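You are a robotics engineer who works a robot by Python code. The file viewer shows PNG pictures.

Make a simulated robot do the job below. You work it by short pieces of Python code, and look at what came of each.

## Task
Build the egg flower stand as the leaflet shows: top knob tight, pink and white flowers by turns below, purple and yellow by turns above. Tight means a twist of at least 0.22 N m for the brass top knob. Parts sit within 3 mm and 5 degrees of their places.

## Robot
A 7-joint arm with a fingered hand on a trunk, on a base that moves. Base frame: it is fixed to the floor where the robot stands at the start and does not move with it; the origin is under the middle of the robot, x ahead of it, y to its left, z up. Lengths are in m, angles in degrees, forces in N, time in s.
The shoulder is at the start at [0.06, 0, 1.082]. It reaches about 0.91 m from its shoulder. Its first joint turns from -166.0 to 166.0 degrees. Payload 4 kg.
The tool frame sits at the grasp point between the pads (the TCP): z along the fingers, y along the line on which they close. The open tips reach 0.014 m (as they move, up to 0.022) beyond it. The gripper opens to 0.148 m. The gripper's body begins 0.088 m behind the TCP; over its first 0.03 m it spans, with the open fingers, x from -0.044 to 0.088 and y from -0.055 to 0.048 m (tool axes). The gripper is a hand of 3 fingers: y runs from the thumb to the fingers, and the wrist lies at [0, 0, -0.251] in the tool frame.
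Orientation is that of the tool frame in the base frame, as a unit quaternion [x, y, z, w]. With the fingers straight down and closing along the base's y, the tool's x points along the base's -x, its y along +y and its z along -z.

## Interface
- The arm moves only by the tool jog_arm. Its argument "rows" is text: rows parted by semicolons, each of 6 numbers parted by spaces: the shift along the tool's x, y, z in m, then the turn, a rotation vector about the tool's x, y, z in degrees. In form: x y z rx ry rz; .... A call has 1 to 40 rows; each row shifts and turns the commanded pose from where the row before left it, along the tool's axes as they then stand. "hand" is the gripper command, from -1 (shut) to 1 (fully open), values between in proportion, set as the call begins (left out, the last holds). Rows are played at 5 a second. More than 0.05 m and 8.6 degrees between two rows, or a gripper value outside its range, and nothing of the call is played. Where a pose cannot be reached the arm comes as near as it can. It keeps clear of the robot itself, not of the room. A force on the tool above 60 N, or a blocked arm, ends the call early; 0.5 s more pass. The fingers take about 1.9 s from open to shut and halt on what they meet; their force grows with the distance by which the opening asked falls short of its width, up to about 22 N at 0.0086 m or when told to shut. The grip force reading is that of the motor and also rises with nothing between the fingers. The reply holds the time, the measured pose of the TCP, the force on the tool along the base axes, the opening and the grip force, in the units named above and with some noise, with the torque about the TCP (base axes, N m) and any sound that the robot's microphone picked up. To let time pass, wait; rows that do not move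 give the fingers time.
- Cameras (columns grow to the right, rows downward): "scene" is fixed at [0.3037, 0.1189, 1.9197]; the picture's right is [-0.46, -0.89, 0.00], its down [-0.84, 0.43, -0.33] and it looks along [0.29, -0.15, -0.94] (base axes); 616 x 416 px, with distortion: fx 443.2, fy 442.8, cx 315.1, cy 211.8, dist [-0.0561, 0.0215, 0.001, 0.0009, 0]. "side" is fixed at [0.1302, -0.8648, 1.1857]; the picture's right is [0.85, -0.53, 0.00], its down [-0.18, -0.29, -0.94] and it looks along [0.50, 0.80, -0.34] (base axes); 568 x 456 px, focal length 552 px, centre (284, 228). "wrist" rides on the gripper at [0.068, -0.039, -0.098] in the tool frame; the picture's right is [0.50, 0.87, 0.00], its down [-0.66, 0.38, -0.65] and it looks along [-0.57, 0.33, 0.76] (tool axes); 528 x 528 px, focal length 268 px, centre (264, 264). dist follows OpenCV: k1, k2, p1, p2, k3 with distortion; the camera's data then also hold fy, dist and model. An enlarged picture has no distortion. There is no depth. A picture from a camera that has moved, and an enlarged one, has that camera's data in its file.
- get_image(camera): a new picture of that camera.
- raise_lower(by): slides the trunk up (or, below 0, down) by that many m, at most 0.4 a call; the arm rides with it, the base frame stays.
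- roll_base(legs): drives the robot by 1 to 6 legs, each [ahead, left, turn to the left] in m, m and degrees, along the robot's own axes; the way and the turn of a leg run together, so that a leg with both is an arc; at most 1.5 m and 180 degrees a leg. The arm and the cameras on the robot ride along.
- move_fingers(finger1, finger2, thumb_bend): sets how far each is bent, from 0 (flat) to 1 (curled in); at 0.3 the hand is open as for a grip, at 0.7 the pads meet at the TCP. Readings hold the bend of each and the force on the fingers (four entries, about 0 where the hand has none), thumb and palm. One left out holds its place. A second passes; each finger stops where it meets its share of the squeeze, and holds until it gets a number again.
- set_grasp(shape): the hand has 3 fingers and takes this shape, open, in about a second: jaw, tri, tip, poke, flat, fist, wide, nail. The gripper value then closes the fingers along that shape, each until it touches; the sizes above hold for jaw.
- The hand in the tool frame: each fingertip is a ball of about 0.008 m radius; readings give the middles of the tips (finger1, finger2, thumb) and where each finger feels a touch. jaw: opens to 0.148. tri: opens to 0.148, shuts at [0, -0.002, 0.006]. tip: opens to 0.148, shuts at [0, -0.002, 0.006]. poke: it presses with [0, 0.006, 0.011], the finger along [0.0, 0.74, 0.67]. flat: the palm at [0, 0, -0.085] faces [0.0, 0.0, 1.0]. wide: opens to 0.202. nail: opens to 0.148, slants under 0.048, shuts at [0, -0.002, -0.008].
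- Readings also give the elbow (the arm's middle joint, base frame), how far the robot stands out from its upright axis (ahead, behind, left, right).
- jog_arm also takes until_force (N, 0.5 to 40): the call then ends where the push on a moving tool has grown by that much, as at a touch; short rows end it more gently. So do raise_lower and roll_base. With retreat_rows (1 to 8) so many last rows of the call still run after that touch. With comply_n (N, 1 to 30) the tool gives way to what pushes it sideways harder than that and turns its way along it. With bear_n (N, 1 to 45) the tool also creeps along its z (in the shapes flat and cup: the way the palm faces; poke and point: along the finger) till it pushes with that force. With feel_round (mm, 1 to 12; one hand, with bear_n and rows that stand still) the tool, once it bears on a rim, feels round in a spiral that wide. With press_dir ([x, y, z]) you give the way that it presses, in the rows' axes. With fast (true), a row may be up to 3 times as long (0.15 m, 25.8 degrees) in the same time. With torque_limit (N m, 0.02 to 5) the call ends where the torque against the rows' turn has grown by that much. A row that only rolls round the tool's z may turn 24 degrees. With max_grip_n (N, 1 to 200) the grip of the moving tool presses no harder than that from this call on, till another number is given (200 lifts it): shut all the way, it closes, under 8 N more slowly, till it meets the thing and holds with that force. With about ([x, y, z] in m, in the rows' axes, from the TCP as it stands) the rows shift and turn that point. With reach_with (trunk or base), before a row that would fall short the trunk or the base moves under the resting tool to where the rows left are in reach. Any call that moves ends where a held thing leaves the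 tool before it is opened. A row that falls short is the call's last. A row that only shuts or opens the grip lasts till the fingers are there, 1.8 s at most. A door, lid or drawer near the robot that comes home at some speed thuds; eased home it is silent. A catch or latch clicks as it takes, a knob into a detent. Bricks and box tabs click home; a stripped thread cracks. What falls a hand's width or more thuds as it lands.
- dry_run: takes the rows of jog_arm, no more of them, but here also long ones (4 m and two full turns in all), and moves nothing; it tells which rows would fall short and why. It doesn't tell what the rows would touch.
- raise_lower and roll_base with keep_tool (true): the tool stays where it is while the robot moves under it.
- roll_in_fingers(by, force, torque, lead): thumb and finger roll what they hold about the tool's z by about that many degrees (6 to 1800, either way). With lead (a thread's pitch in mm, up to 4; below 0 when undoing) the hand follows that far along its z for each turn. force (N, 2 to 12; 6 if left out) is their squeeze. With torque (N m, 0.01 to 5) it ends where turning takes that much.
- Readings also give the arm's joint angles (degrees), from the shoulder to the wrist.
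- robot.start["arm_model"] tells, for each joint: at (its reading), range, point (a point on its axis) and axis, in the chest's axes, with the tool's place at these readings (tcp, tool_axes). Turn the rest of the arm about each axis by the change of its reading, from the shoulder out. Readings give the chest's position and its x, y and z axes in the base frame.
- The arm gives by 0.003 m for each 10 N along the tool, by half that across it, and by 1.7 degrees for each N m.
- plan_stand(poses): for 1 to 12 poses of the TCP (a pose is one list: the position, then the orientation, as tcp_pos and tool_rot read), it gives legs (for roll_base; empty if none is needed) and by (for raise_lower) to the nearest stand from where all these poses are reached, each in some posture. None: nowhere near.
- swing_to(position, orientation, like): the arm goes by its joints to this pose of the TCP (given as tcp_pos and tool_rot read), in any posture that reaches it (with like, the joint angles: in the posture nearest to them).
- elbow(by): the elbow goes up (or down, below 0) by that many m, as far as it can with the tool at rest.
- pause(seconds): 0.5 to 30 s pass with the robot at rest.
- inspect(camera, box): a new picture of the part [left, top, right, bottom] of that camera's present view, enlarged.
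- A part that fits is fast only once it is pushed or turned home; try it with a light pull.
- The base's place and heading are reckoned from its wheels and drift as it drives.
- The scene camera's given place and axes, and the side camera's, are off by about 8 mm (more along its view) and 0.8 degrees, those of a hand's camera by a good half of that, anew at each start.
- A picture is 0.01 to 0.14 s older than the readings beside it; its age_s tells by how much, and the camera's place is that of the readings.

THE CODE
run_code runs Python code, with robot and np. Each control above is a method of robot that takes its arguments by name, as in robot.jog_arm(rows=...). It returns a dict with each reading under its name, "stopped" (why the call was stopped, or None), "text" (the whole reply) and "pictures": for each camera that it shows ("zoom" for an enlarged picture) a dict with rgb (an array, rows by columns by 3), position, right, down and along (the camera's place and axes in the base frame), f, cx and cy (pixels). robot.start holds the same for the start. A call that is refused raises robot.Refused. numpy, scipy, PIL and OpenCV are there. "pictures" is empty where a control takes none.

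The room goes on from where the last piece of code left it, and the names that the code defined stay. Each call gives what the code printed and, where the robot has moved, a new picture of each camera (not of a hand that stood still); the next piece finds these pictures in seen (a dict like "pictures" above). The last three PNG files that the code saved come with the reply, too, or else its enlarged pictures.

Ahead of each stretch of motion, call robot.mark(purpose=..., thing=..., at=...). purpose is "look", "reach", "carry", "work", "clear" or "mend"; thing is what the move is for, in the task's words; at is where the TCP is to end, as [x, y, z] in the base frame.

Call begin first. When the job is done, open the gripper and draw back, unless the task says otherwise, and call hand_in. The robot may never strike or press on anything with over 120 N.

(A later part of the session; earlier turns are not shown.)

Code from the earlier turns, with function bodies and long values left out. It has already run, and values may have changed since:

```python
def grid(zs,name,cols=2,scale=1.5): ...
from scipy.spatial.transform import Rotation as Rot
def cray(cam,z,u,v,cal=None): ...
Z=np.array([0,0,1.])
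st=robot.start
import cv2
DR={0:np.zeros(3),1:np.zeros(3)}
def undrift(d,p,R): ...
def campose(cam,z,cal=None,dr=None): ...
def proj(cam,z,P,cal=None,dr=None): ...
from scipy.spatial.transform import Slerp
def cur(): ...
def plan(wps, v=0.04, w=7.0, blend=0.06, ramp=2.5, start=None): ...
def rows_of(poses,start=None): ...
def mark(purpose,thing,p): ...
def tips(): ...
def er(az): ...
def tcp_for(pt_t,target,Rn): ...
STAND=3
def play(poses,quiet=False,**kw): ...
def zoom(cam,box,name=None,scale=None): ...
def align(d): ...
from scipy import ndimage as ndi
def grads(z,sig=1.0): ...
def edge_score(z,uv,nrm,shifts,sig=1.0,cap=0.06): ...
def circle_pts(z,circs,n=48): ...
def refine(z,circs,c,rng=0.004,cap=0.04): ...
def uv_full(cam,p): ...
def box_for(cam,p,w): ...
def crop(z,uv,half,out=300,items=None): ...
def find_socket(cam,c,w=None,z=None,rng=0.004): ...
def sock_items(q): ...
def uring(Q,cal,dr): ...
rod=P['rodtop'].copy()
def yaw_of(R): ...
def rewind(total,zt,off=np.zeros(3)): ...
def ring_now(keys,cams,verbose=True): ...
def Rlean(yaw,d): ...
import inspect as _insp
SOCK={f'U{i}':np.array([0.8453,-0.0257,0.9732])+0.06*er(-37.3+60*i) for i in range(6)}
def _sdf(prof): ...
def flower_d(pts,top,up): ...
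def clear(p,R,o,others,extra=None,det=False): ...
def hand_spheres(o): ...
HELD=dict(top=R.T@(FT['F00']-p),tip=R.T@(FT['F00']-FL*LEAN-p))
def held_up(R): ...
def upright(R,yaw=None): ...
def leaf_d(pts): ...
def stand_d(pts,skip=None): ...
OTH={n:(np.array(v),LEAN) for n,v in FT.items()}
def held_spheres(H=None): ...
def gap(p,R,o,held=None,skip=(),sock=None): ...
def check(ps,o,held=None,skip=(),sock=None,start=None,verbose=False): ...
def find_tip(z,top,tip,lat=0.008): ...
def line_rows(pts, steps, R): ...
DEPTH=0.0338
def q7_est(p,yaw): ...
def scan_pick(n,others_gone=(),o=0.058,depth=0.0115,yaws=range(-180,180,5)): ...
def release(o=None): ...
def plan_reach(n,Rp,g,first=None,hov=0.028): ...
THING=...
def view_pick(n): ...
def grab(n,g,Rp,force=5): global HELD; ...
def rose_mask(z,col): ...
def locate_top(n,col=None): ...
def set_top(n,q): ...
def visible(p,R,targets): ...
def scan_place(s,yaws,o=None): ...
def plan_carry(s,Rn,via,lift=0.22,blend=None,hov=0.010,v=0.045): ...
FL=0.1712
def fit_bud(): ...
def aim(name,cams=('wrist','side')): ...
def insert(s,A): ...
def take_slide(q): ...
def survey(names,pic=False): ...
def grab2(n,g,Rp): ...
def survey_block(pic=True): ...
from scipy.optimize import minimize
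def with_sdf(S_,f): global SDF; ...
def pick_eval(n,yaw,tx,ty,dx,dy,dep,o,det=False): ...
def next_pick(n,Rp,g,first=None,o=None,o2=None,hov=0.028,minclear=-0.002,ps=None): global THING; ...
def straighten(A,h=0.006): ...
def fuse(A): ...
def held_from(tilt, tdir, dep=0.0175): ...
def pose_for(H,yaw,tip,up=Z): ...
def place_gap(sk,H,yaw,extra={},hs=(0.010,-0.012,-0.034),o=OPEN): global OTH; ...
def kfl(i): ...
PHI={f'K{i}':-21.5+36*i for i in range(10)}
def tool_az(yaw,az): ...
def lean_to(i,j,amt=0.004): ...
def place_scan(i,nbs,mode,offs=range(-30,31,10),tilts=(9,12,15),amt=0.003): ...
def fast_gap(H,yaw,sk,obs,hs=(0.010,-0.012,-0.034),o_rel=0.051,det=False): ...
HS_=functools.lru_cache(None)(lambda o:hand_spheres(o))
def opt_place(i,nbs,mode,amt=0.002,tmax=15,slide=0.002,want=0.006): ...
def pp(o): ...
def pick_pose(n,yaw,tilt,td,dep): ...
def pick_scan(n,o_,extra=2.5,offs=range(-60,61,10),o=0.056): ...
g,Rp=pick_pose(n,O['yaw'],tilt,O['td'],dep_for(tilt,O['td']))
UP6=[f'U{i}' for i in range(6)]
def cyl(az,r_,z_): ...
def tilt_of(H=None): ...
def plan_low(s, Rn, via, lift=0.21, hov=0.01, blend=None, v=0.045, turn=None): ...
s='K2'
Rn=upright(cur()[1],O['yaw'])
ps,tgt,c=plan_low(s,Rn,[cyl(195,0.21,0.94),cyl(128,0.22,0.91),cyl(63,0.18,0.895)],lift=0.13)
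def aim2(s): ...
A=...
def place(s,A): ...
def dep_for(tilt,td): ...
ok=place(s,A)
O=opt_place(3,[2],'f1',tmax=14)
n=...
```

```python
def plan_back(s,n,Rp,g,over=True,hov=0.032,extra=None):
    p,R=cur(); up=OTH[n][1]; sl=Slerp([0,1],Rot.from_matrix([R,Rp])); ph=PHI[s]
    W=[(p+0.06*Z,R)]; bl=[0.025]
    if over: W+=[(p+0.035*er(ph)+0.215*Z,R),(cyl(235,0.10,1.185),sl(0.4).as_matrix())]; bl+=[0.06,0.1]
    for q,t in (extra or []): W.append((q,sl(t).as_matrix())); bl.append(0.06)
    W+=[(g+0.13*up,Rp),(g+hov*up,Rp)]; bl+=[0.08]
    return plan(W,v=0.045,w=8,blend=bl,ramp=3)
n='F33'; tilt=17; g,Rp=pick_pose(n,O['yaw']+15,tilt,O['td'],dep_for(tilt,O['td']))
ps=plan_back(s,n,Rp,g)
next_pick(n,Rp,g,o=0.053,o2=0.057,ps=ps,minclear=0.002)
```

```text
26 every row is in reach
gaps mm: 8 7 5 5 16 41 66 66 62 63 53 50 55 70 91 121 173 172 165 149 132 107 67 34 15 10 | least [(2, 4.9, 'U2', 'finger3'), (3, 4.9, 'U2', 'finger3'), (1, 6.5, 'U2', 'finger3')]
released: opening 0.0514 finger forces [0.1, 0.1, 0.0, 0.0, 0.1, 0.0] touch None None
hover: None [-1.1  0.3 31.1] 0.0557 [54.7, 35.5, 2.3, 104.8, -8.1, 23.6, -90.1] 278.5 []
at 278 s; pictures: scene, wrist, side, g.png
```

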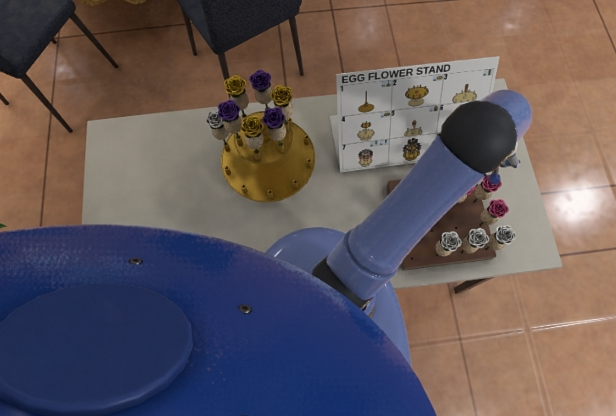

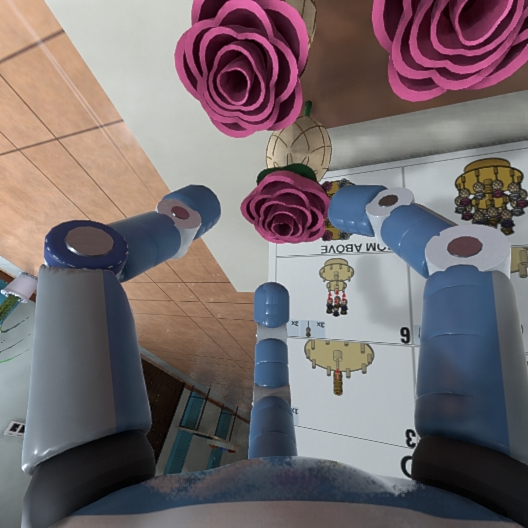

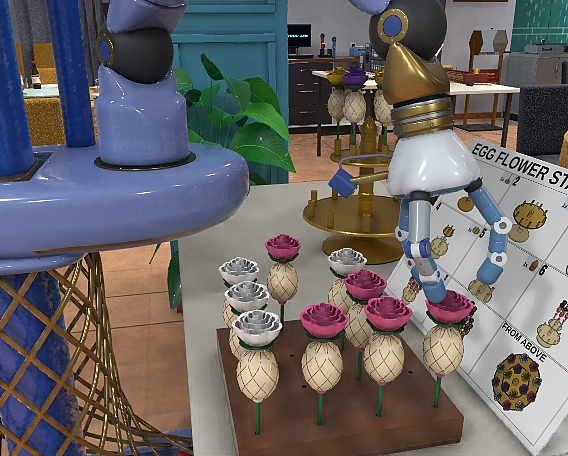

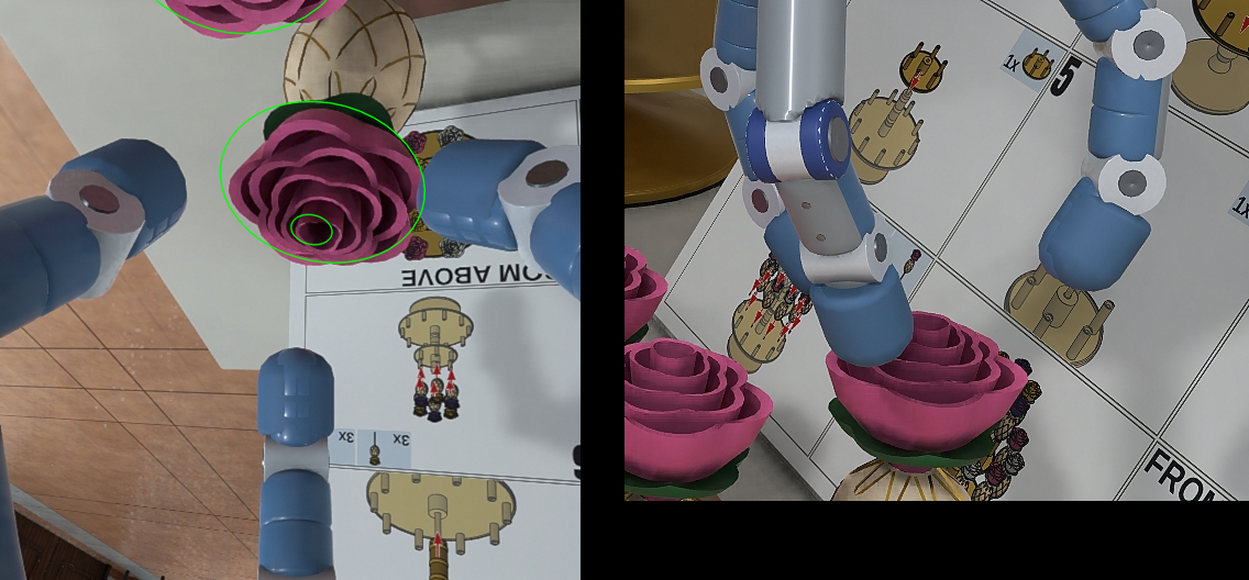

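```python
def anticipate(deg=2.2):
    t,a=tilt_of(); d=HELD['tip']-HELD['top']; d/=np.linalg.norm(d); c=HELD['top']+0.017*d
    t=np.radians(max(t-deg,0)); dn=np.sin(t)*er(a)+np.cos(t)*Z; HELD['top']=c-0.017*dn; HELD['tip']=HELD['top']+FL*dn
src=_insp.getsource(plan_low).replace("up=held_up(R);","up=LEAN;"); exec(src,globals())
def replan_yaw(s,y0,span=14):
    o_={k:v for k,v in OTH.items() if k[0] in 'UK'}
    sc=[(fast_gap(HELD,y0+d,s,o_),y0+d) for d in range(-span,span+1,2)]; b=max(sc); print('place yaw',round(b[1],1),'(planned %.1f)'%y0,'gap %.1f'%(b[0]*1000)); return b[1]
survey(UP6+['K2'])
if grab2(n,g,Rp):
    print(np.round(tilt_of(),1)); anticipate(); s='K3'; Rn=upright(cur()[1],replan_yaw(s,O['yaw']))
    ps,tgt,c=plan_low(s,Rn,[cyl(200,0.215,0.95),cyl(135,0.22,0.915),cyl(95,0.16,0.89)],lift=0.225)
    if c>0.003:
        mark('carry',THING,tgt-(DEPTH+0.01)*Z); r=play(ps); print(r.get('touch')); A=aim2(s)
```

```text
U0 [-2.2  6.7] 0.96 | U1 [3.8 2.9] 0.96 | U2 [-1.1  4.2] 0.93 | U3 [-4.7 -2.7] 0.97 | U4 [1.4 7.9] 0.96 | U5 [-4.4  4.9] 0.97 | K2 [4.5 0.5] 0.96 | 
down: None [0.2 0.4 0.4] [-0.3, -0.1, 0.4] [0.0, 0.1, 0.0, 0.0, 0.1, 0.0] None
shut: opening 0.0423 forces [5.4, 4.5, 0.0, 0.0, 4.7, 0.1] ft [-0.24, 0.08, 0.01] 
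 tips [[0.0261, 0.0145, 0.0056], [-0.0257, 0.0137, 0.0051], [0.0001, -0.0277, 0.0063]] 
 touch [[0.0205, 0.0116, 0.0063], [-0.0191, 0.012, 0.0018], [-0.0004, -0.0223, 0.0047]]
   contact below top 25.3 r 22.4   contact below top 9.5 r 21.3   contact below top 16.4 r 22.2
slide 1.5 mm, score 0.35 (next 0.33), aside 1.2
[16.9  7.5]
place yaw -77.3 (planned -81.3) gap 4.1
27 every row is in reach
gaps mm: 14 18 22 22 36 43 54 73 70 63 64 80 103 119 113 98 80 64 56 52 53 55 33 24 14 7 6 | least [(26, 5.7, 'U2', 'finger2'), (25, 7.4, 'U2', 'finger2'), (24, 13.8, 'U2', 'finger2')]
stopped: None | time: 287.6 | tcp_pos: [0.8505, 0.0894, 1.0205] | tool_rot: [0.619, 0.774, -0.092, 0.09] | ft_force: [0.7, 0.3, -0.6] | wrist_torque: [0.0, -0.02, -0.03] | opening: 0.0397 | finger_force: 4.6 | bend: [0.59, 0.59, 0.59] | finger forces: [4.8, 4.1, 0.1, 0.0, 2.8, 0.0] | joint angles: [99.5, -40.8, 121.9, 100.8, 22.4, 57.8, -16.2]
   track err mm/deg [-0.49  1.19 -1.18] [-0.11 -0.1   0.05] {"joints allow a turn about the tool's z of": [220.0, -170.0]}
[[0.021, 0.0128, 0.0058], [-0.0193, 0.0116, 0.0042], [-0.0011, -0.0208, 0.0042]]
slide 2.0 mm, score 0.51 (next 0.41), aside 1.6
socket by wrist [ 1.5 -0.6  0. ] score 0.81
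wrist: tip - socket [ 6.3 -8.3 11.6] width 4.6
side: tip right of socket 8.4 above 24.9 L 0.1577 width 2.3 n [ 0.79 -0.61  0.  ]
lean of flower 4.48 deg [-0.042  0.066  0.997] top in tool [ -3.5   1.3 -16. ]
tilt [11.  18.1] gaps if seated {'U2': -3.5, 'K2': 8.1}
at 288 s; pictures: scene, wrist, side, a.png
```

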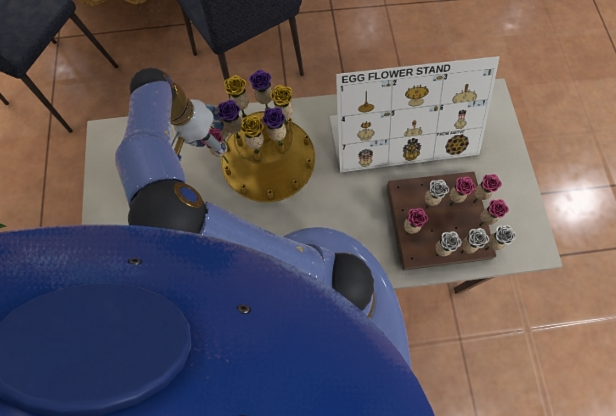

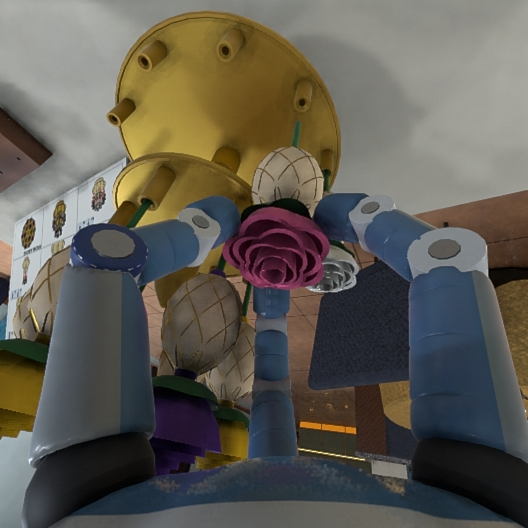

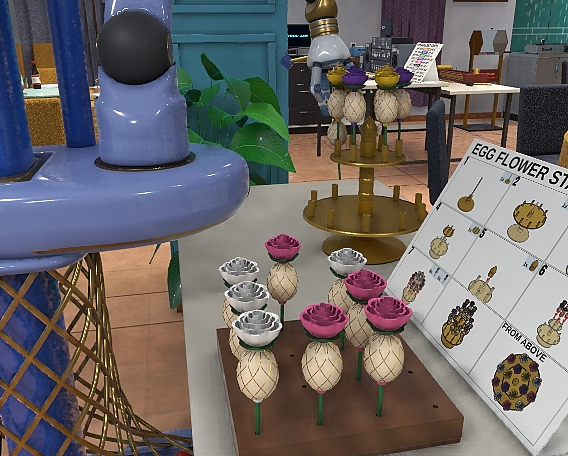

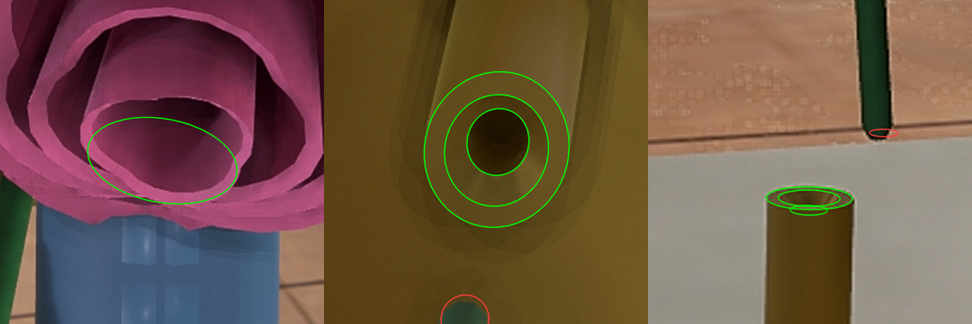

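```python
def fit_bud():
    p,R=cur(); up=held_up(R); top=p+R@HELD['top']
    z=zoom('wrist',box_for('wrist',top+0.004*up,100)); e1=np.cross(up,R[:,0]); e1/=np.linalg.norm(e1); e2=np.cross(up,e1)
    I=np.log(z['rgb'].astype(np.float32).max(2)+10); o,Rc=campose('wrist',z); k=z['f']/((top-o)@Rc[:,2])
    I=cv2.GaussianBlur(I,(0,0),1.3)
    t=np.linspace(0,2*np.pi,36,endpoint=False); C=np.outer(np.cos(t),e1)+np.outer(np.sin(t),e2); best=[]; rr=np.arange(0.0028,0.0066,0.0002)
    for s_ in np.arange(-0.005,0.0121,0.0005):
        uv0=proj('wrist',z,top+s_*up+rr[:,None,None]*C[None])
        for du in np.arange(-0.0032,0.00321,0.0004)*k:
            v=ndi.map_coordinates(I,[uv0[...,1]-.5,uv0[...,0]+du-.5],order=1)
            rid=np.minimum(v[4:-4]-v[:-8],2*(v[4:-4]-v[8:])+0.04)
            best.append((np.tanh(rid.max(0)/0.12).mean()-0.6*np.tanh(np.abs(v[0]-np.median(v[0])).mean()),s_,du))
    b=max(best); q=top+b[1]*up; o,d=cray('wrist',z,*(proj('wrist',z,q)+[b[2],0]))
    # the bud lies on this ray; the flower's axis runs through the middle of the three tips
    c=p+R@np.array([0,0,0.0045]); M=np.eye(3)-np.outer(up,up); a=M@d; q=o+d*(a@(M@(c-o)))/(a@a)
    print('slide %.1f mm, score %.2f (next %.2f), aside %.1f'%((q-top)@up*1000,b[0],max(x[0] for x in best if abs(x[1]-b[1])>0.002),b[2]/k*1000))
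    return q,crop(z,proj('wrist',z,q),130,out=360,items=[('circ',q,0.005,up,(0,255,0))])
UPT=Z.copy()
def upright(R,yaw=None):
    R1=align(held_up(R))@R
    if yaw is not None: R1=Rot.from_euler('z',(yaw-yaw_of(R1)+180)%360-180,degrees=True).as_matrix()@R1
    return align(UPT).T@R1
def out_lean(s,deg): return np.sin(np.radians(deg))*er(PHI[s])+np.cos(np.radians(deg))*Z
def seat_gaps(s,R=None,up=None,o=0.051):
    global UPT
    old=UPT; UPT=UPT if up is None else up
    Rn=upright(cur()[1] if R is None else R); p0=tcp_for(HELD['tip'],SOCK[s],Rn); out={}
    for h in (0.008,-0.006,-0.02,-0.034):
        S=np.vstack([HS_(o if h<-0.03 else 0.043),held_spheres()]); W=p0+h*UPT+S[:,:3]@Rn.T
        for k,v in OTH.items():
            if k[0] in 'UK' and k!=s:
                d=flower_d(W,*v)-S[:,3]; i=np.argmin(d)
                if d[i]<out.get(k,(0.012,))[0]: out[k]=(d[i],'f%d'%(i//21+1) if i<63 else 'palm' if i<len(HS_(o)) else 'held')
    UPT=old; return {k:(round(float(v[0])*1000,1),v[1]) for k,v in out.items()}
def aim2(s):
    A=aim(s)
    if 'tip_wrist' in A: fuse(A); print('tilt',np.round(tilt_of(),1),'gaps if seated',seat_gaps(s))
    return A
A=aim2(s); A=aim2(s)
for dg in (0.8,1.3,1.6): print(dg,seat_gaps(s,up=out_lean(s,dg)))
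print(st['elbow'])
```

```text
slide -0.9 mm, score 0.76 (next 0.44), aside 0.4
socket by wrist [ 1.5 -0.6  0. ] score 0.82
wrist: tip - socket [ 6.6 -8.7 10.8] width 4.8
side: tip right of socket 10.7 above 11.1 L 0.1707 width 4.1 n [ 0.79 -0.61  0.  ]
lean of flower 4.90 deg [-0.045  0.073  0.996] top in tool [ -2.4   1.3 -15.3]
fused [ 6.5 -8.6 11. ]
tilt [10.6 19. ] gaps if seated {'U2': (-3.2, 'palm'), 'K2': (8.0, 'f2')}
slide 0.1 mm, score 0.83 (next 0.46), aside 0.0
socket by wrist [ 1.5 -0.6  0. ] score 0.81
wrist: tip - socket [ 6.5 -8.7 10.9] width 4.8
side: tip right of socket 10.7 above 11.3 L 0.1707 width 4.1 n [ 0.79 -0.61  0.  ]
lean of flower 4.93 deg [-0.045  0.073  0.996] top in tool [ -2.3   1.3 -15.4]
fused [ 6.5 -8.6 11.1]
tilt [10.6 19.1] gaps if seated {'U2': (-3.3, 'palm'), 'K2': (7.9, 'f2')}
0.8 {'U2': (-0.3, 'palm'), 'K2': (7.8, 'f2')}
1.3 {'U2': (1.5, 'palm'), 'K2': (7.7, 'f2')}
1.6 {'U2': (2.5, 'palm'), 'K2': (7.7, 'f2')}
[0.5472, 0.1924, 1.3947]
at 288 s; pictures: a.png
```

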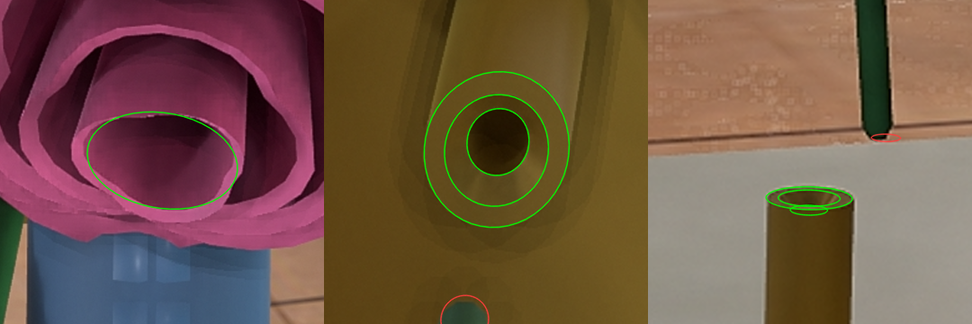

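```python
def lean_err(R): return np.degrees(np.arccos(np.clip(held_up(R)@UPT,-1,1)))
def mouth(A): return A['Sw']+0.017*(UPT-Z)
def straighten(A,h=0.006):
    p,R=cur(); Rn=upright(R); p0=tcp_for(HELD['tip'],mouth(A),Rn)
    return play(plan([(p0+h*UPT,Rn)],v=0.005,w=1.2,ramp=0.01),quiet=True)
def insert(s,A):
    p,R=cur(); Rn=upright(R) if lean_err(R)>0.4 else R
    p0=tcp_for(HELD['tip'],mouth(A),Rn); h=(p-p0)[2]
    ps=plan([(p0+min(0.005,h-0.002)*UPT,Rn)],v=0.004,w=0.8,ramp=0.01)
    for dz in [0.001,-0.004,-0.009,-0.014,-0.019,-0.024,-0.028,-0.031,-0.033,-0.035,-0.037,-0.039,-0.041]: ps.append(undrift(DR[STAND],p0+dz*UPT,Rn))
    r=play(ps,until_force=2.5,quiet=True); d=(p0-cur()[0])
    print('insert:',(r['stopped'] or '')[:60],'| depth',np.round(d*1000,1),'ft',r['ft_force'],'opening',r['opening'],r['finger forces'],[l for l in r['text'].split('\n') if 'sound' in l])
    OTH[s]=(SOCK[s]-0.017*Z+(FL-DEPTH+0.017)*UPT,UPT.copy())
    return bool(r['stopped']) and d[2]>0.031
def place(s,A):
    e=np.linalg.norm((A['tip_wrist']-A['Sw'])[:2])
    if e>0.004 or lean_err(cur()[1])>1.6:
        r=straighten(A); A=aim2(s)
        if 'tip_wrist' not in A or np.linalg.norm((A['tip_wrist']-A['Sw'])[:2])>0.0035: print('STILL OFF'); return False
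    return insert(s,A)
UPT=out_lean(s,1.5)
ok=place(s,A); print(ok, st['joint angles'])
zd=zoom('side',box_for('side',OTH['U2'][0]-0.04*Z,130)); zs=zoom('scene',box_for('scene',OTH['U2'][0]-0.03*Z,110)); grid([zd,zs],'g.png',cols=2,scale=1)
```

```text
slide 0.0 mm, score 0.72 (next 0.39), aside 0.0
socket by wrist [ 1.1 -0.7  0. ] score 0.77
wrist: tip - socket [ 3.1 -0.8  5.9] width 4.9
side: tip right of socket 3.0 above 6.9 L 0.1701 width 3.7 n [ 0.79 -0.61  0.  ]
lean of flower 2.20 deg [-0.017  0.034  0.999] top in tool [ -2.3   1.3 -15.5]
tilt [10.3 25.1] gaps if seated {'U2': (1.5, 'palm'), 'K2': (7.5, 'f2')}
insert: stopped in row 15: the force on the tool changed by as much  | depth [-0.2 -0.1 35.7] ft [0.2, 0.5, -0.1] opening 0.0409 [4.9, 4.0, 0.0, 0.0, 2.1, 0.1] []
True [106.4, -44.5, 128.4, 99.8, 27.0, 56.5, -19.9]
at 292 s; pictures: scene, wrist, side, a.png, g.png
```

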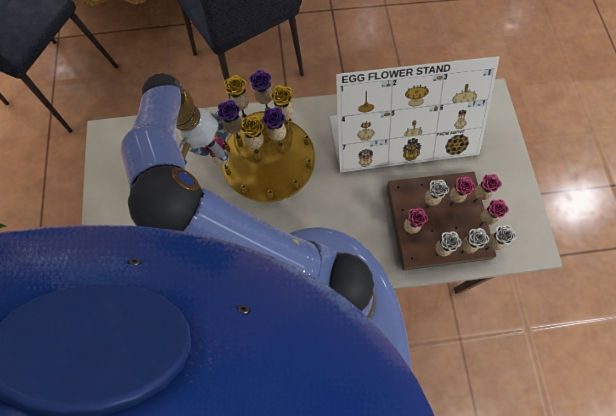

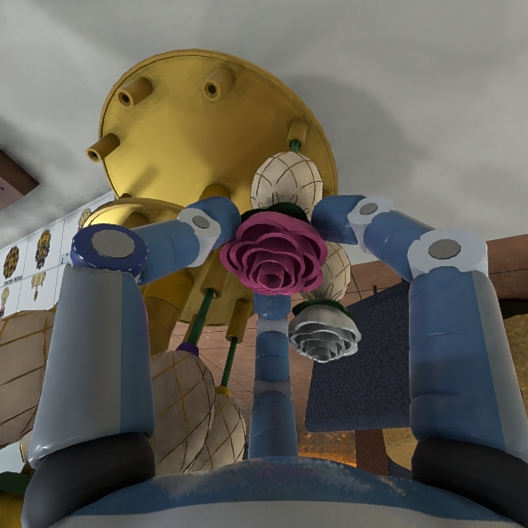

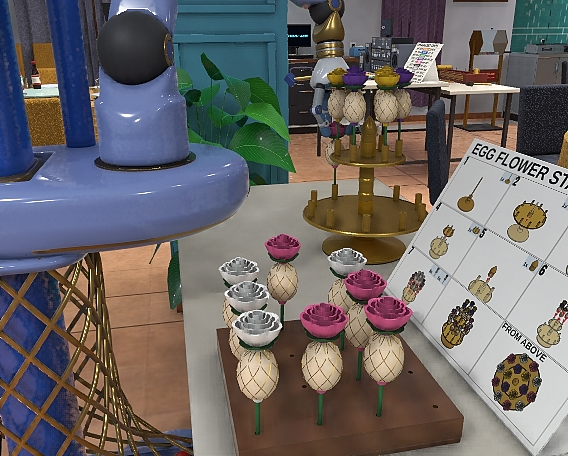

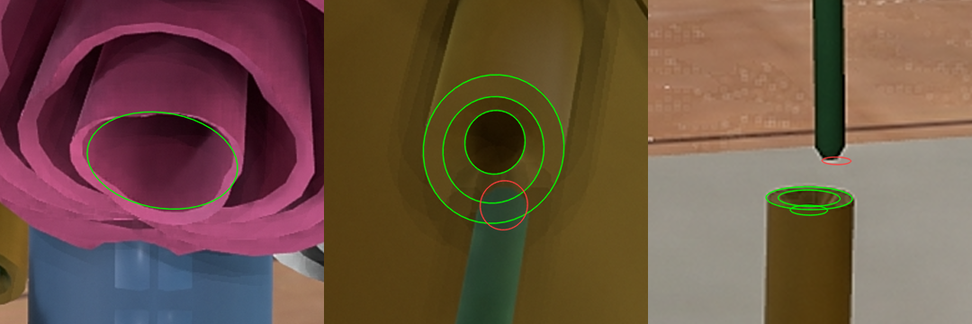

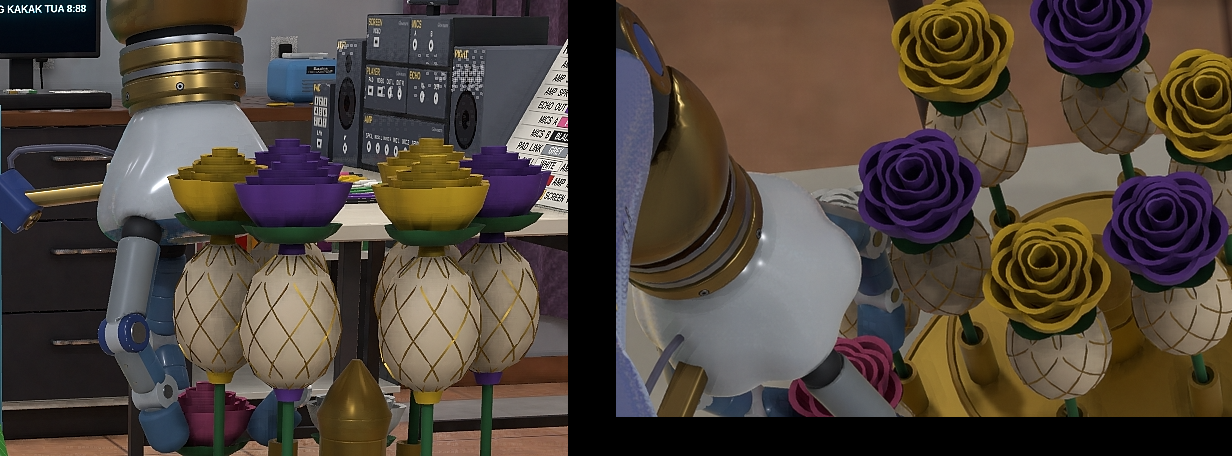

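```python
def fgap(H,yaw,sk,obs,up,det=False,o_rel=0.051):
    p,R=pose_for(H,yaw,SOCK[sk]+0.017*(up-Z),up); W=[];Rr=[]; hsph=HELDS(H)
    for h in (0.010,-0.012,-0.034):
        S=np.vstack([HS_(o_rel if h<0 else 0.047),hsph]); W.append(p+h*up+S[:,:3]@R.T); Rr.append(S[:,3])
    W=np.vstack(W); Rr=np.concatenate(Rr); out={}
    for k,v in obs.items():
        if k!=sk and np.linalg.norm((v[0]-SOCK[sk])[:2])<0.125: out[k]=float((flower_d(W,*v)-Rr).min())
    return out if det else min(out.values())
def HELDS(H): return held_spheres(H)[np.r_[0:3,17:65:2]]
def upv(deg,az): return np.sin(np.radians(deg))*er(az)+np.cos(np.radians(deg))*Z
def opt_place(i,nbs,mode,amt=0.002,tmax=10,slide=0.002,want=0.005,starts=(-15,15),lmax=1.4):
    sk=f'K{i}'; obs={k:v for k,v in OTH.items() if k[0] in 'UK'}
    for j in nbs: obs.setdefault(f'K{j%10}',lean_to(i,j,amt))
    y0=PHI[sk]+(90 if mode=='thumb' else -150); best=None
    def un(x):
        d,tilt,la,ux,uy=x; tilt=np.clip(tilt,0,tmax); m=np.hypot(ux,uy); up=upv(min(m,lmax),PHI[sk]+np.degrees(np.arctan2(uy,ux))); td=tool_az(y0+d,PHI[sk]+la)
        return d,tilt,la,up,td,m
    def f(x):
        d,tilt,la,up,td,m=un(x); g_=fgap(held_from(tilt,td,dep_for(tilt,td)+slide),y0+d,sk,obs,up)*1000
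        return -(min(g_,want*1000)+0.1*g_)+0.2*x[1]+0.8*m
    for d0 in starts:
        x0=np.array([d0,9,0.,0.8,0]); s_=minimize(f,x0,method='Nelder-Mead',options=dict(initial_simplex=np.vstack([x0,x0+np.diag([6,-2,15,0.5,0.6])]),maxfev=260,xatol=0.3,fatol=0.03))
        if best is None or s_.fun<best.fun: best=s_
    d,tilt,la,up,td,m=un(best.x); G=fgap(held_from(tilt,td,dep_for(tilt,td)+slide),y0+d,sk,obs,up,det=True)
    return dict(sk=sk,yaw=y0+d,tilt=tilt,td=td,dep=dep_for(tilt,td),la=la,d=d,G=G,gap=min(G.values()),up=up,q7=(q7_est(SOCK[sk],y0+d)+180)%360-180)
def pp(o): print(o['sk'],'d %.0f tilt %.1f lean-az %.0f td %.0f q7 %.0f'%(o['d'],o['tilt'],o['la'],(o['td']+180)%360-180,o['q7']),'flower %.1f at %.0f'%(np.degrees(np.arccos(o['up'][2])),(np.degrees(np.arctan2(o['up'][1],o['up'][0]))-PHI[o['sk']]+180)%360-180),{k:round(v*1000,1) for k,v in o['G'].items() if v<0.008})
for i,nb,mode in ((4,[3],'thumb'),(4,[3],'f1'),(1,[2],'f1'),(0,[1],'f1'),(9,[0],'f1'),(5,[4],'thumb'),(6,[5],'thumb'),(7,[6],'thumb'),(8,[9],'thumb'),(7,[8],'thumb'),(6,[7],'thumb')):
    print(mode,nb,end=' '); pp(opt_place(i,nb,mode))
for i in (5,6,7,8,9,0,1): print('last',end=' '); pp(opt_place(i,[i-1,i+1],'f1' if i in (9,0,1) else 'thumb',starts=(-30,0,30)))
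```

```text
thumb [3] K4 d -10 tilt 9.3 lean-az 12 td -112 q7 77 flower 0.2 at 50 {'U2': 5.0, 'U3': 5.0, 'K3': 5.0}
f1 [3] K4 d -10 tilt 9.3 lean-az 12 td 8 q7 -43 flower 0.2 at 50 {'U2': 5.0, 'U3': 5.0, 'K3': 5.0}
f1 [2] K1 d 12 tilt 10.0 lean-az -10 td 52 q7 34 flower 1.4 at -12 {'U1': 4.0, 'K2': 4.7}
f1 [1] K0 d 16 tilt 8.1 lean-az -3 td 49 q7 58 flower 0.5 at -37 {'U1': 5.0, 'U0': 5.0, 'K1': 5.0}
f1 [0] K9 d 11 tilt 6.4 lean-az -10 td 51 q7 92 flower 1.4 at -50 {'U0': 5.0, 'K0': 5.0}
thumb [4] K5 d -12 tilt 10.0 lean-az 9 td -111 q7 35 flower 1.4 at 33 {'U3': 4.0, 'K4': 4.0}
thumb [5] K6 d -19 tilt 9.5 lean-az -0 td -109 q7 -6 flower 0.6 at -14 {'U4': 5.1, 'K5': 5.1}
thumb [6] K7 d -12 tilt 8.2 lean-az 25 td -127 q7 -57 flower 1.4 at 45 {'U4': 5.1, 'K6': 5.0}
thumb [9] K8 d 30 tilt 10.0 lean-az 11 td -71 q7 -136 flower 0.1 at -0 {'U5': 5.0}
thumb [8] K7 d 10 tilt 9.2 lean-az -31 td -48 q7 -79 flower 1.4 at -57 {'U5': 5.0, 'K8': 5.0}
thumb [7] K6 d 20 tilt 10.0 lean-az -2 td -68 q7 -45 flower 0.3 at -11 {'U4': 5.1, 'K7': 6.0}
last K5 d 27 tilt 9.7 lean-az 27 td -90 q7 -4 flower 1.4 at 15 {'U3': 6.3, 'U4': 1.8, 'K4': 1.8}
last K6 d -33 tilt 8.4 lean-az -33 td -90 q7 8 flower 1.4 at -12 {'U3': 4.1, 'U4': 4.1, 'K7': 4.1}
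last K7 d 9246894747 tilt 0.0 lean-az -24826259541 td -162 q7 24 flower 1.4 at -2 {'U3': 1.2, 'U5': -11.1, 'U4': -31.8, 'K6': 0.8}
last K8 d 35 tilt 10.0 lean-az 36 td -91 q7 -140 flower 1.0 at 54 {'U5': 5.0, 'K7': 5.0}
last K9 d -45 tilt 8.5 lean-az 20 td -35 q7 148 flower 0.9 at 8 {'U0': 5.0, 'U5': 5.0, 'K0': 7.7}
last K0 d 40 tilt 9.9 lean-az -4 td 74 q7 33 flower 1.4 at 4 {'U1': 5.0, 'U0': 5.0, 'K9': 5.1}
last K1 d -35 tilt 10.0 lean-az -19 td 14 q7 81 flower 1.4 at -15 {'U1': 4.0, 'U0': 7.7, 'K2': 4.1}
at 292 s; pictures: none, as the robot has not moved
```

```python
O=opt_place(4,[3],'f1'); pp(O)
for n in ('F21','F01','F03'): pick_scan(n,O,extra=2.2)
```

```text
K4 d -10 tilt 9.3 lean-az 12 td 8 q7 -43 flower 0.2 at 50 {'U2': 5.0, 'U3': 5.0, 'K3': 5.0}
F21 for K4 q7 -123 -60:14/35 -50:20/34 -40:22/34 -30:16/34 -20:9/34 -10:3/34 +0:-2/34 +10:-5/35 +20:-6/35 +30:-5/36 +40:-1/37 +50:4/38 +60:11/39
F01 for K4 q7 -143 -60:13/27 -50:19/27 -40:22/27 -30:15/27 -20:9/27 -10:2/27 +0:-3/28 +10:-6/29 +20:-7/30 +30:-5/31 +40:-2/31 +50:4/32 +60:10/33
F03 for K4 q7 -149 -60:-12/40 -50:-16/39 -40:-16/40 -30:-13/40 -20:-7/40 -10:-5/41 +0:-3/41 +10:2/42 +20:7/43 +30:14/44 +40:8/45 +50:2/46 +60:-2/46
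at 292 s; pictures: none, as the robot has not moved
```

```python
n='F21'; tilt=11.5; g,Rp=pick_pose(n,O['yaw']-35,tilt,O['td'],dep_for(tilt,O['td']))
p,R=cur()
ps=plan_back(s,n,Rp,g,over=False,extra=[(cyl(105,0.185,1.06),0.0),(cyl(150,0.215,1.07),0.3),(cyl(205,0.22,1.06),0.7)])
next_pick(n,Rp,g,o=0.052,o2=0.057,ps=ps,minclear=0.001); print(st['elbow'])
```

```text
22 every row is in reach
gaps mm: 3 1 8 9 22 39 42 44 51 59 60 74 93 111 143 127 121 103 70 37 19 13 | least [(1, 1.2, 'U2', 'palm'), (0, 3.5, 'U2', 'palm'), (2, 8.2, 'U2', 'finger2')]
released: opening 0.0523 finger forces [0.0, 0.1, 0.1, 0.1, 0.0, 0.0] touch None None
hover: None [ 0.8 -0.4 32.6] 0.0579 [110.6, 64.5, 83.8, 131.2, -86.0, 68.5, -17.4] 298.8 []
[0.2292, -0.2467, 1.2923]
at 299 s; pictures: scene, wrist, side, g.png
```

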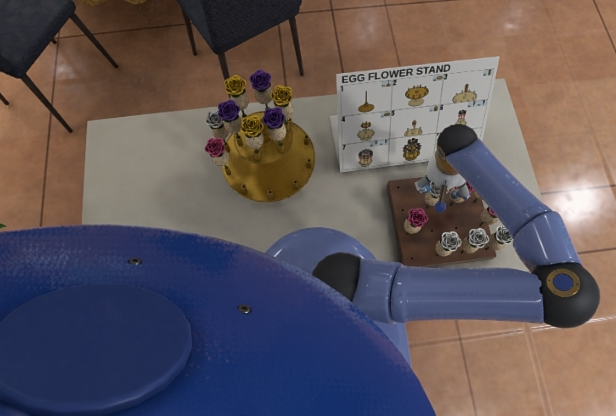

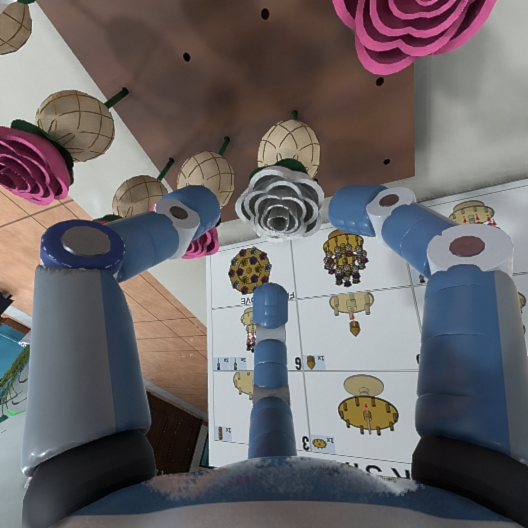

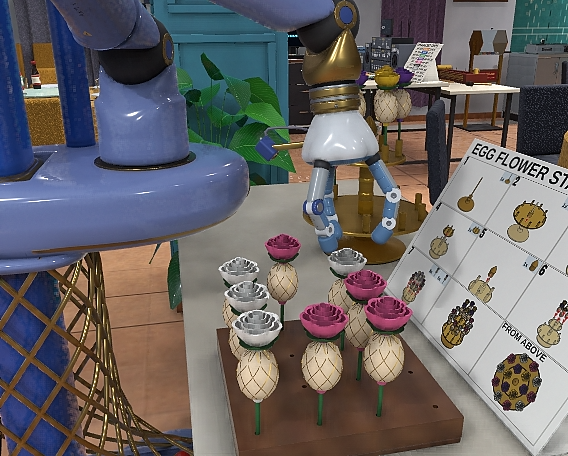

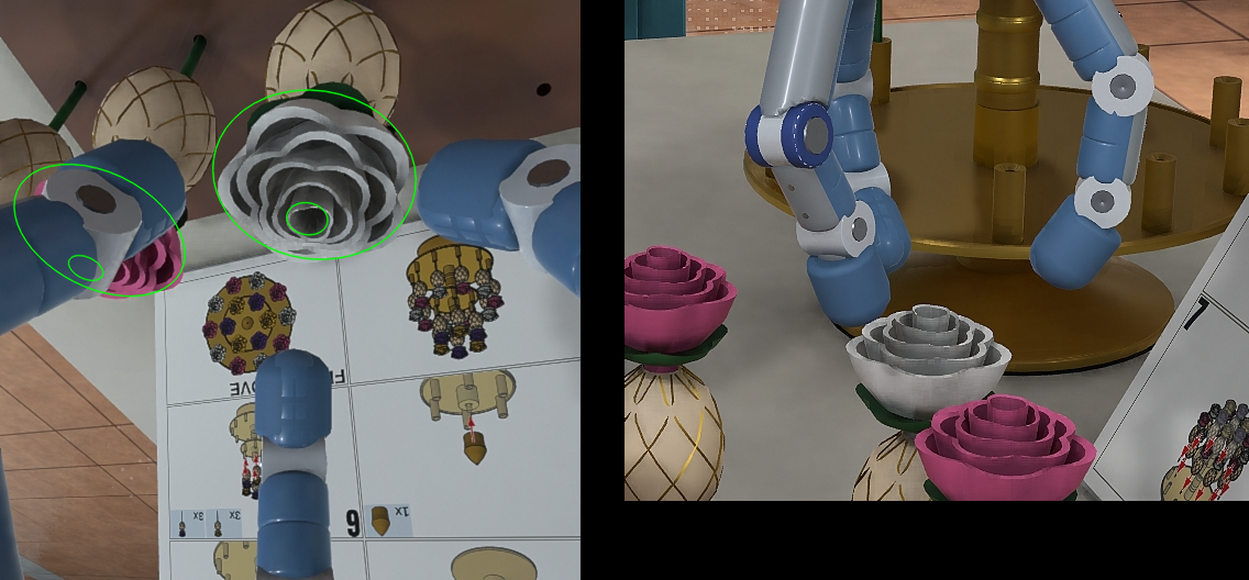

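```python
def refit(s,O,span=10):
    # with the real grip and the surveyed neighbours: best yaw and flower lean
    obs={k:v for k,v in OTH.items() if k[0] in 'UK'}
    def un(x): m=np.hypot(x[1],x[2]); return O['yaw']+np.clip(x[0],-span,span),upv(min(m,1.5),PHI[s]+np.degrees(np.arctan2(x[2],x[1]))),m
    def f(x):
        y,up,m=un(x); g_=fgap(HELD,y,s,obs,up)*1000; return -(min(g_,4.5)+0.1*g_)+0.8*m+0.01*abs(x[0])
    x0=np.array([0,0.5,0.]); s_=minimize(f,x0,method='Nelder-Mead',options=dict(initial_simplex=np.vstack([x0,x0+np.diag([4,0.6,0.6])]),maxfev=200,xatol=0.1,fatol=0.02))
    y,up,m=un(s_.x); print('place yaw %.1f (planned %.1f), flower lean %.1f'%(y,O['yaw'],min(m,1.5)),{k:round(v*1000,1) for k,v in fgap(HELD,y,s,obs,up,det=True).items() if v<0.01}); return y,up
survey(UP6+['K2','K3'])
if grab2(n,g,Rp):
    print(np.round(tilt_of(),1)); anticipate(); s='K4'; y,UPT=refit(s,O); Rn=upright(cur()[1],y)
    ps,tgt,c=plan_low(s,Rn,[cyl(195,0.215,0.945),cyl(143,0.175,0.895)],lift=0.215,turn=[0.7,1],blend=[0.06,0.09,0.04])
    if c>0.003:
        mark('carry',THING,tgt-(DEPTH+0.01)*Z); r=play(ps); print(r['elbow']); A=aim2(s)
```

```text
U0 [-1.7  6.5] 0.95 | U1 [3.8 2.6] 0.95 | U2 [-4.2  3.2] 0.94 | U3 [-4.2 -1.7] 0.95 | U4 [1.9 8.3] 0.94 | U5 [-4.1  4.7] 0.95 | K2 [4.7 1.1] 0.96 | K3 [-4.   5.9] 0.93 | 
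down: None [-1.4  0.3  0.3] [-0.5, 0.0, 0.0] [0.1, 0.1, 0.1, 0.1, 0.0, 0.1] None
shut: opening 0.042 forces [4.4, 3.9, 0.1, 0.1, 3.6, 0.0] ft [-0.09, -0.01, 0.29] 
 tips [[0.0263, 0.015, 0.004], [-0.0244, 0.0139, 0.0061], [0.0, -0.0281, 0.0066]] 
 touch [[0.0206, 0.013, 0.0054], [-0.0191, 0.0124, 0.0024], [-0.0005, -0.0224, 0.0037]]
   contact below top 21.6 r 24.0   contact below top 10.8 r 20.3   contact below top 14.8 r 24.0
slide 0.8 mm, score 0.57 (next 0.30), aside 0.8
[11.5  7.8]
place yaw -37.2 (planned -37.2), flower lean 0.5 {'U2': 4.7, 'U3': 4.5, 'K3': 4.8}
21 every row is in reach
gaps mm: 19 23 21 21 31 37 50 70 70 79 104 129 92 63 48 29 26 27 16 8 6 | least [(20, 6.0, 'U2', 'finger2'), (19, 8.2, 'U2', 'finger2'), (18, 16.1, 'U2', 'finger2')]
stopped: None | time: 306.7 | tcp_pos: [0.7812, 0.0729, 1.0216] | tool_rot: [0.318, 0.944, -0.041, 0.074] | ft_force: [-0.6, 0.6, -1.0] | wrist_torque: [-0.02, 0.0, -0.04] | opening: 0.0415 | finger_force: 5.1 | bend: [0.59, 0.59, 0.59] | finger forces: [4.2, 4.3, 0.0, 0.1, 3.0, 0.1] | joint angles: [91.5, -22.4, 119.1, 122.5, 17.0, 41.9, -55.2]
   track err mm/deg [-0.04  1.69 -1.26] [-0.25  0.28  0.09] {"joints allow a turn about the tool's z of": [270.0, -130.0]}
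[0.4885, 0.1269, 1.4543]
slide 1.0 mm, score 0.81 (next 0.35), aside 0.4
socket by wrist [ 0.4 -0.   0. ] score 0.79
wrist: tip - socket [ 3.3  1.7 10.1] width 4.7
side: tip right of socket 1.6 above 11.1 L 0.1702 width 4.0 n [ 0.82 -0.58  0.  ]
lean of flower 1.52 deg [-0.026  0.007  1.   ] top in tool [ -1.9   1.5 -13.5]
tilt [ 8.4 14.4] gaps if seated {'U2': (4.7, 'f2'), 'U3': (4.2, 'palm'), 'K3': (4.3, 'f2')}
at 307 s; pictures: scene, wrist, side, a.png
```

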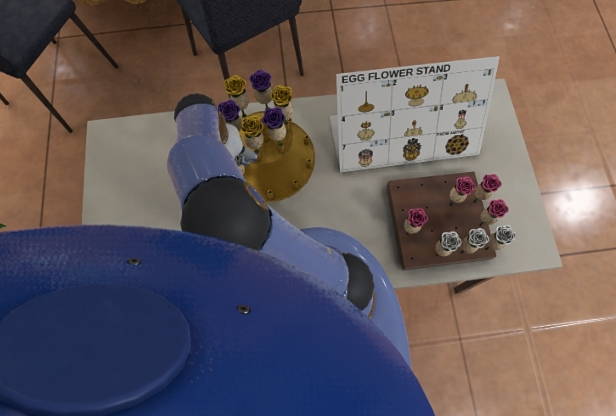

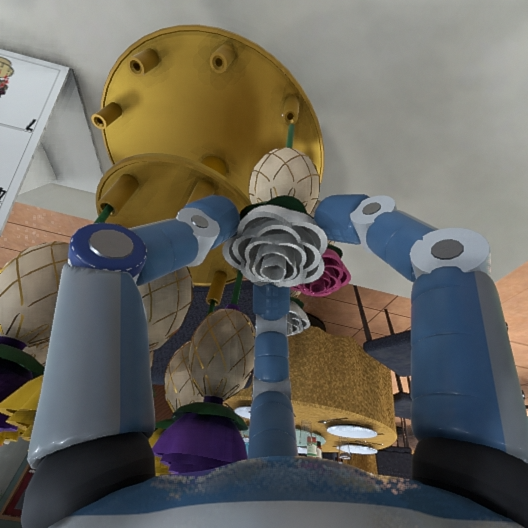

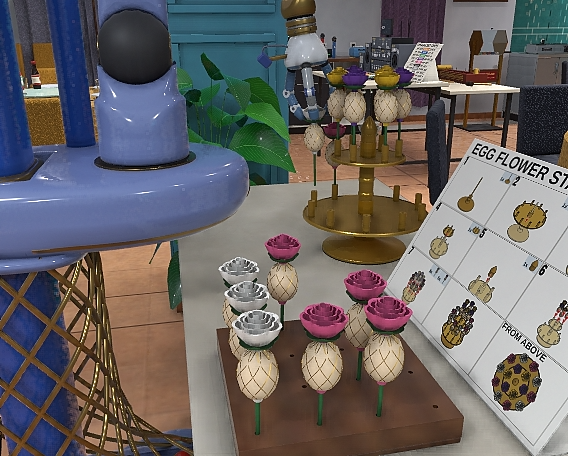

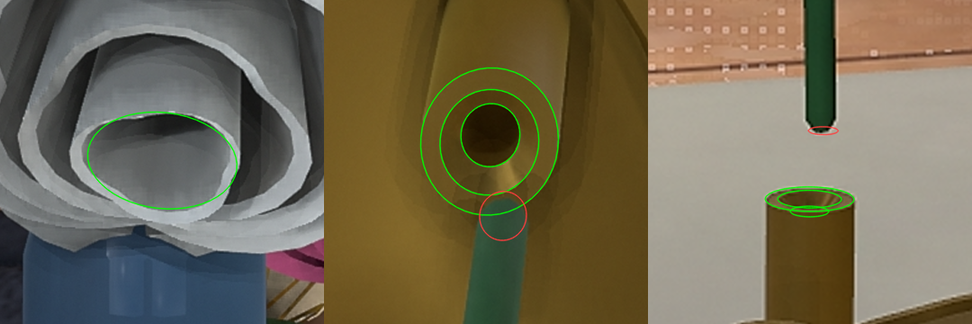

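```python
ok=place(s,A); print(ok)
O=opt_place(1,[2],'f1'); pp(O)
for n in ('F22','F23','F10','F13'): pick_scan(n,O,extra=2.5)
```

```text
insert: stopped in row 14: the force on the tool changed by as much  | depth [-0.6  0.5 35.8] ft [0.6, -0.1, -0.3] opening 0.0417 [4.6, 4.0, 0.1, 0.0, 2.7, 0.1] []
True
K1 d 13 tilt 10.0 lean-az -8 td 50 q7 33 flower 1.4 at -9 {'U1': 4.1, 'K2': 5.2}
F22 for K1 q7 -43 -60:9/49 -50:3/49 -40:-2/49 -30:-5/48 -20:-7/47 -10:-6/46 +0:-2/45 +10:3/44 +20:10/43 +30:16/42 +40:23/42 +50:19/41 +60:13/40
F23 for K1 q7 -48 -60:-1/55 -50:4/54 -40:9/54 -30:13/53 -20:7/52 -10:2/52 +0:-2/51 +10:-3/50 +20:-8/49 +30:-14/48 +40:-17/47 +50:-16/46 +60:-12/45
F10 for K1 q7 -39 -60:15/35 -50:18/34 -40:23/34 -30:29/33 -20:30/33 -10:30/32 +0:30/31 +10:30/30 +20:30/29 +30:30/28 +40:27/27 +50:24/26 +60:23/25
F13 for K1 q7 -55 -60:-15/52 -50:-19/51 -40:-18/50 -30:-14/50 -20:-6/49 -10:3/48 +0:-0/47 +10:-2/46 +20:-2/45 +30:0/44 +40:1/43 +50:-5/43 +60:-8/42
at 310 s; pictures: scene, wrist, side
```

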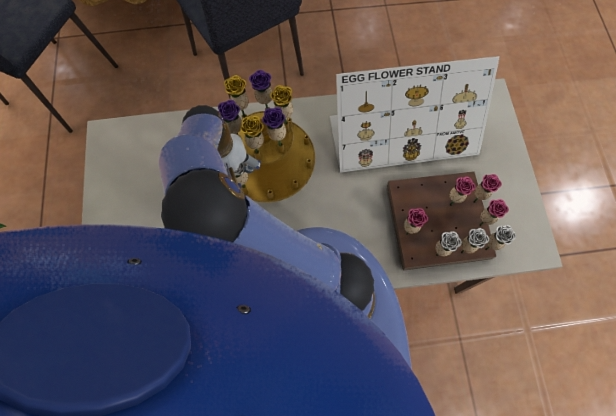

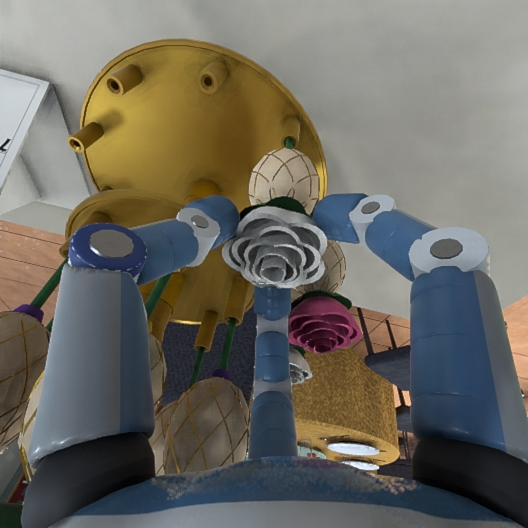

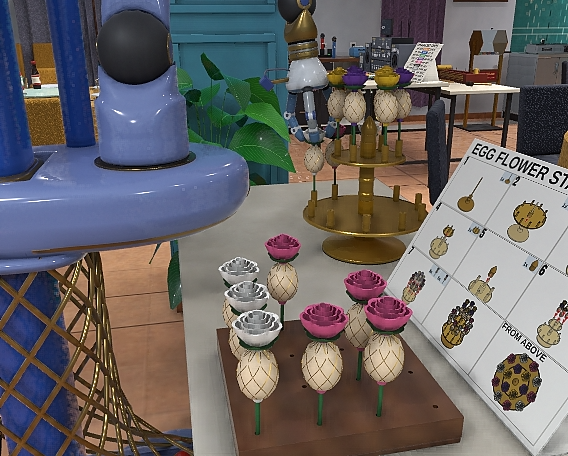

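```python
n='F22'; tilt=12.5; g,Rp=pick_pose(n,O['yaw']+30,tilt,O['td'],dep_for(tilt,O['td']))
ps=plan_back(s,n,Rp,g,over=False,extra=[(cyl(140,0.19,1.06),0.0),(cyl(195,0.215,1.07),0.45)])
next_pick(n,Rp,g,o=0.052,o2=0.057,ps=ps,minclear=0.001); print(st['elbow'])
```

```text
20 every row is in reach
gaps mm: 3 3 6 13 33 26 30 43 67 105 130 143 130 127 124 106 72 37 18 12 | least [(1, 2.8, 'U2', 'finger2'), (0, 2.8, 'U2', 'finger2'), (2, 6.3, 'U2', 'finger2')]
released: opening 0.0525 finger forces [0.0, 0.0, 0.0, 0.1, 0.0, 0.0] touch None None
hover: None [-0.1  1.  32.8] 0.0579 [95.6, 52.2, 64.9, 113.0, -71.0, 65.9, -12.3] 315.8 []
[0.3146, -0.2583, 1.3461]
at 316 s; pictures: scene, wrist, side, g.png
```

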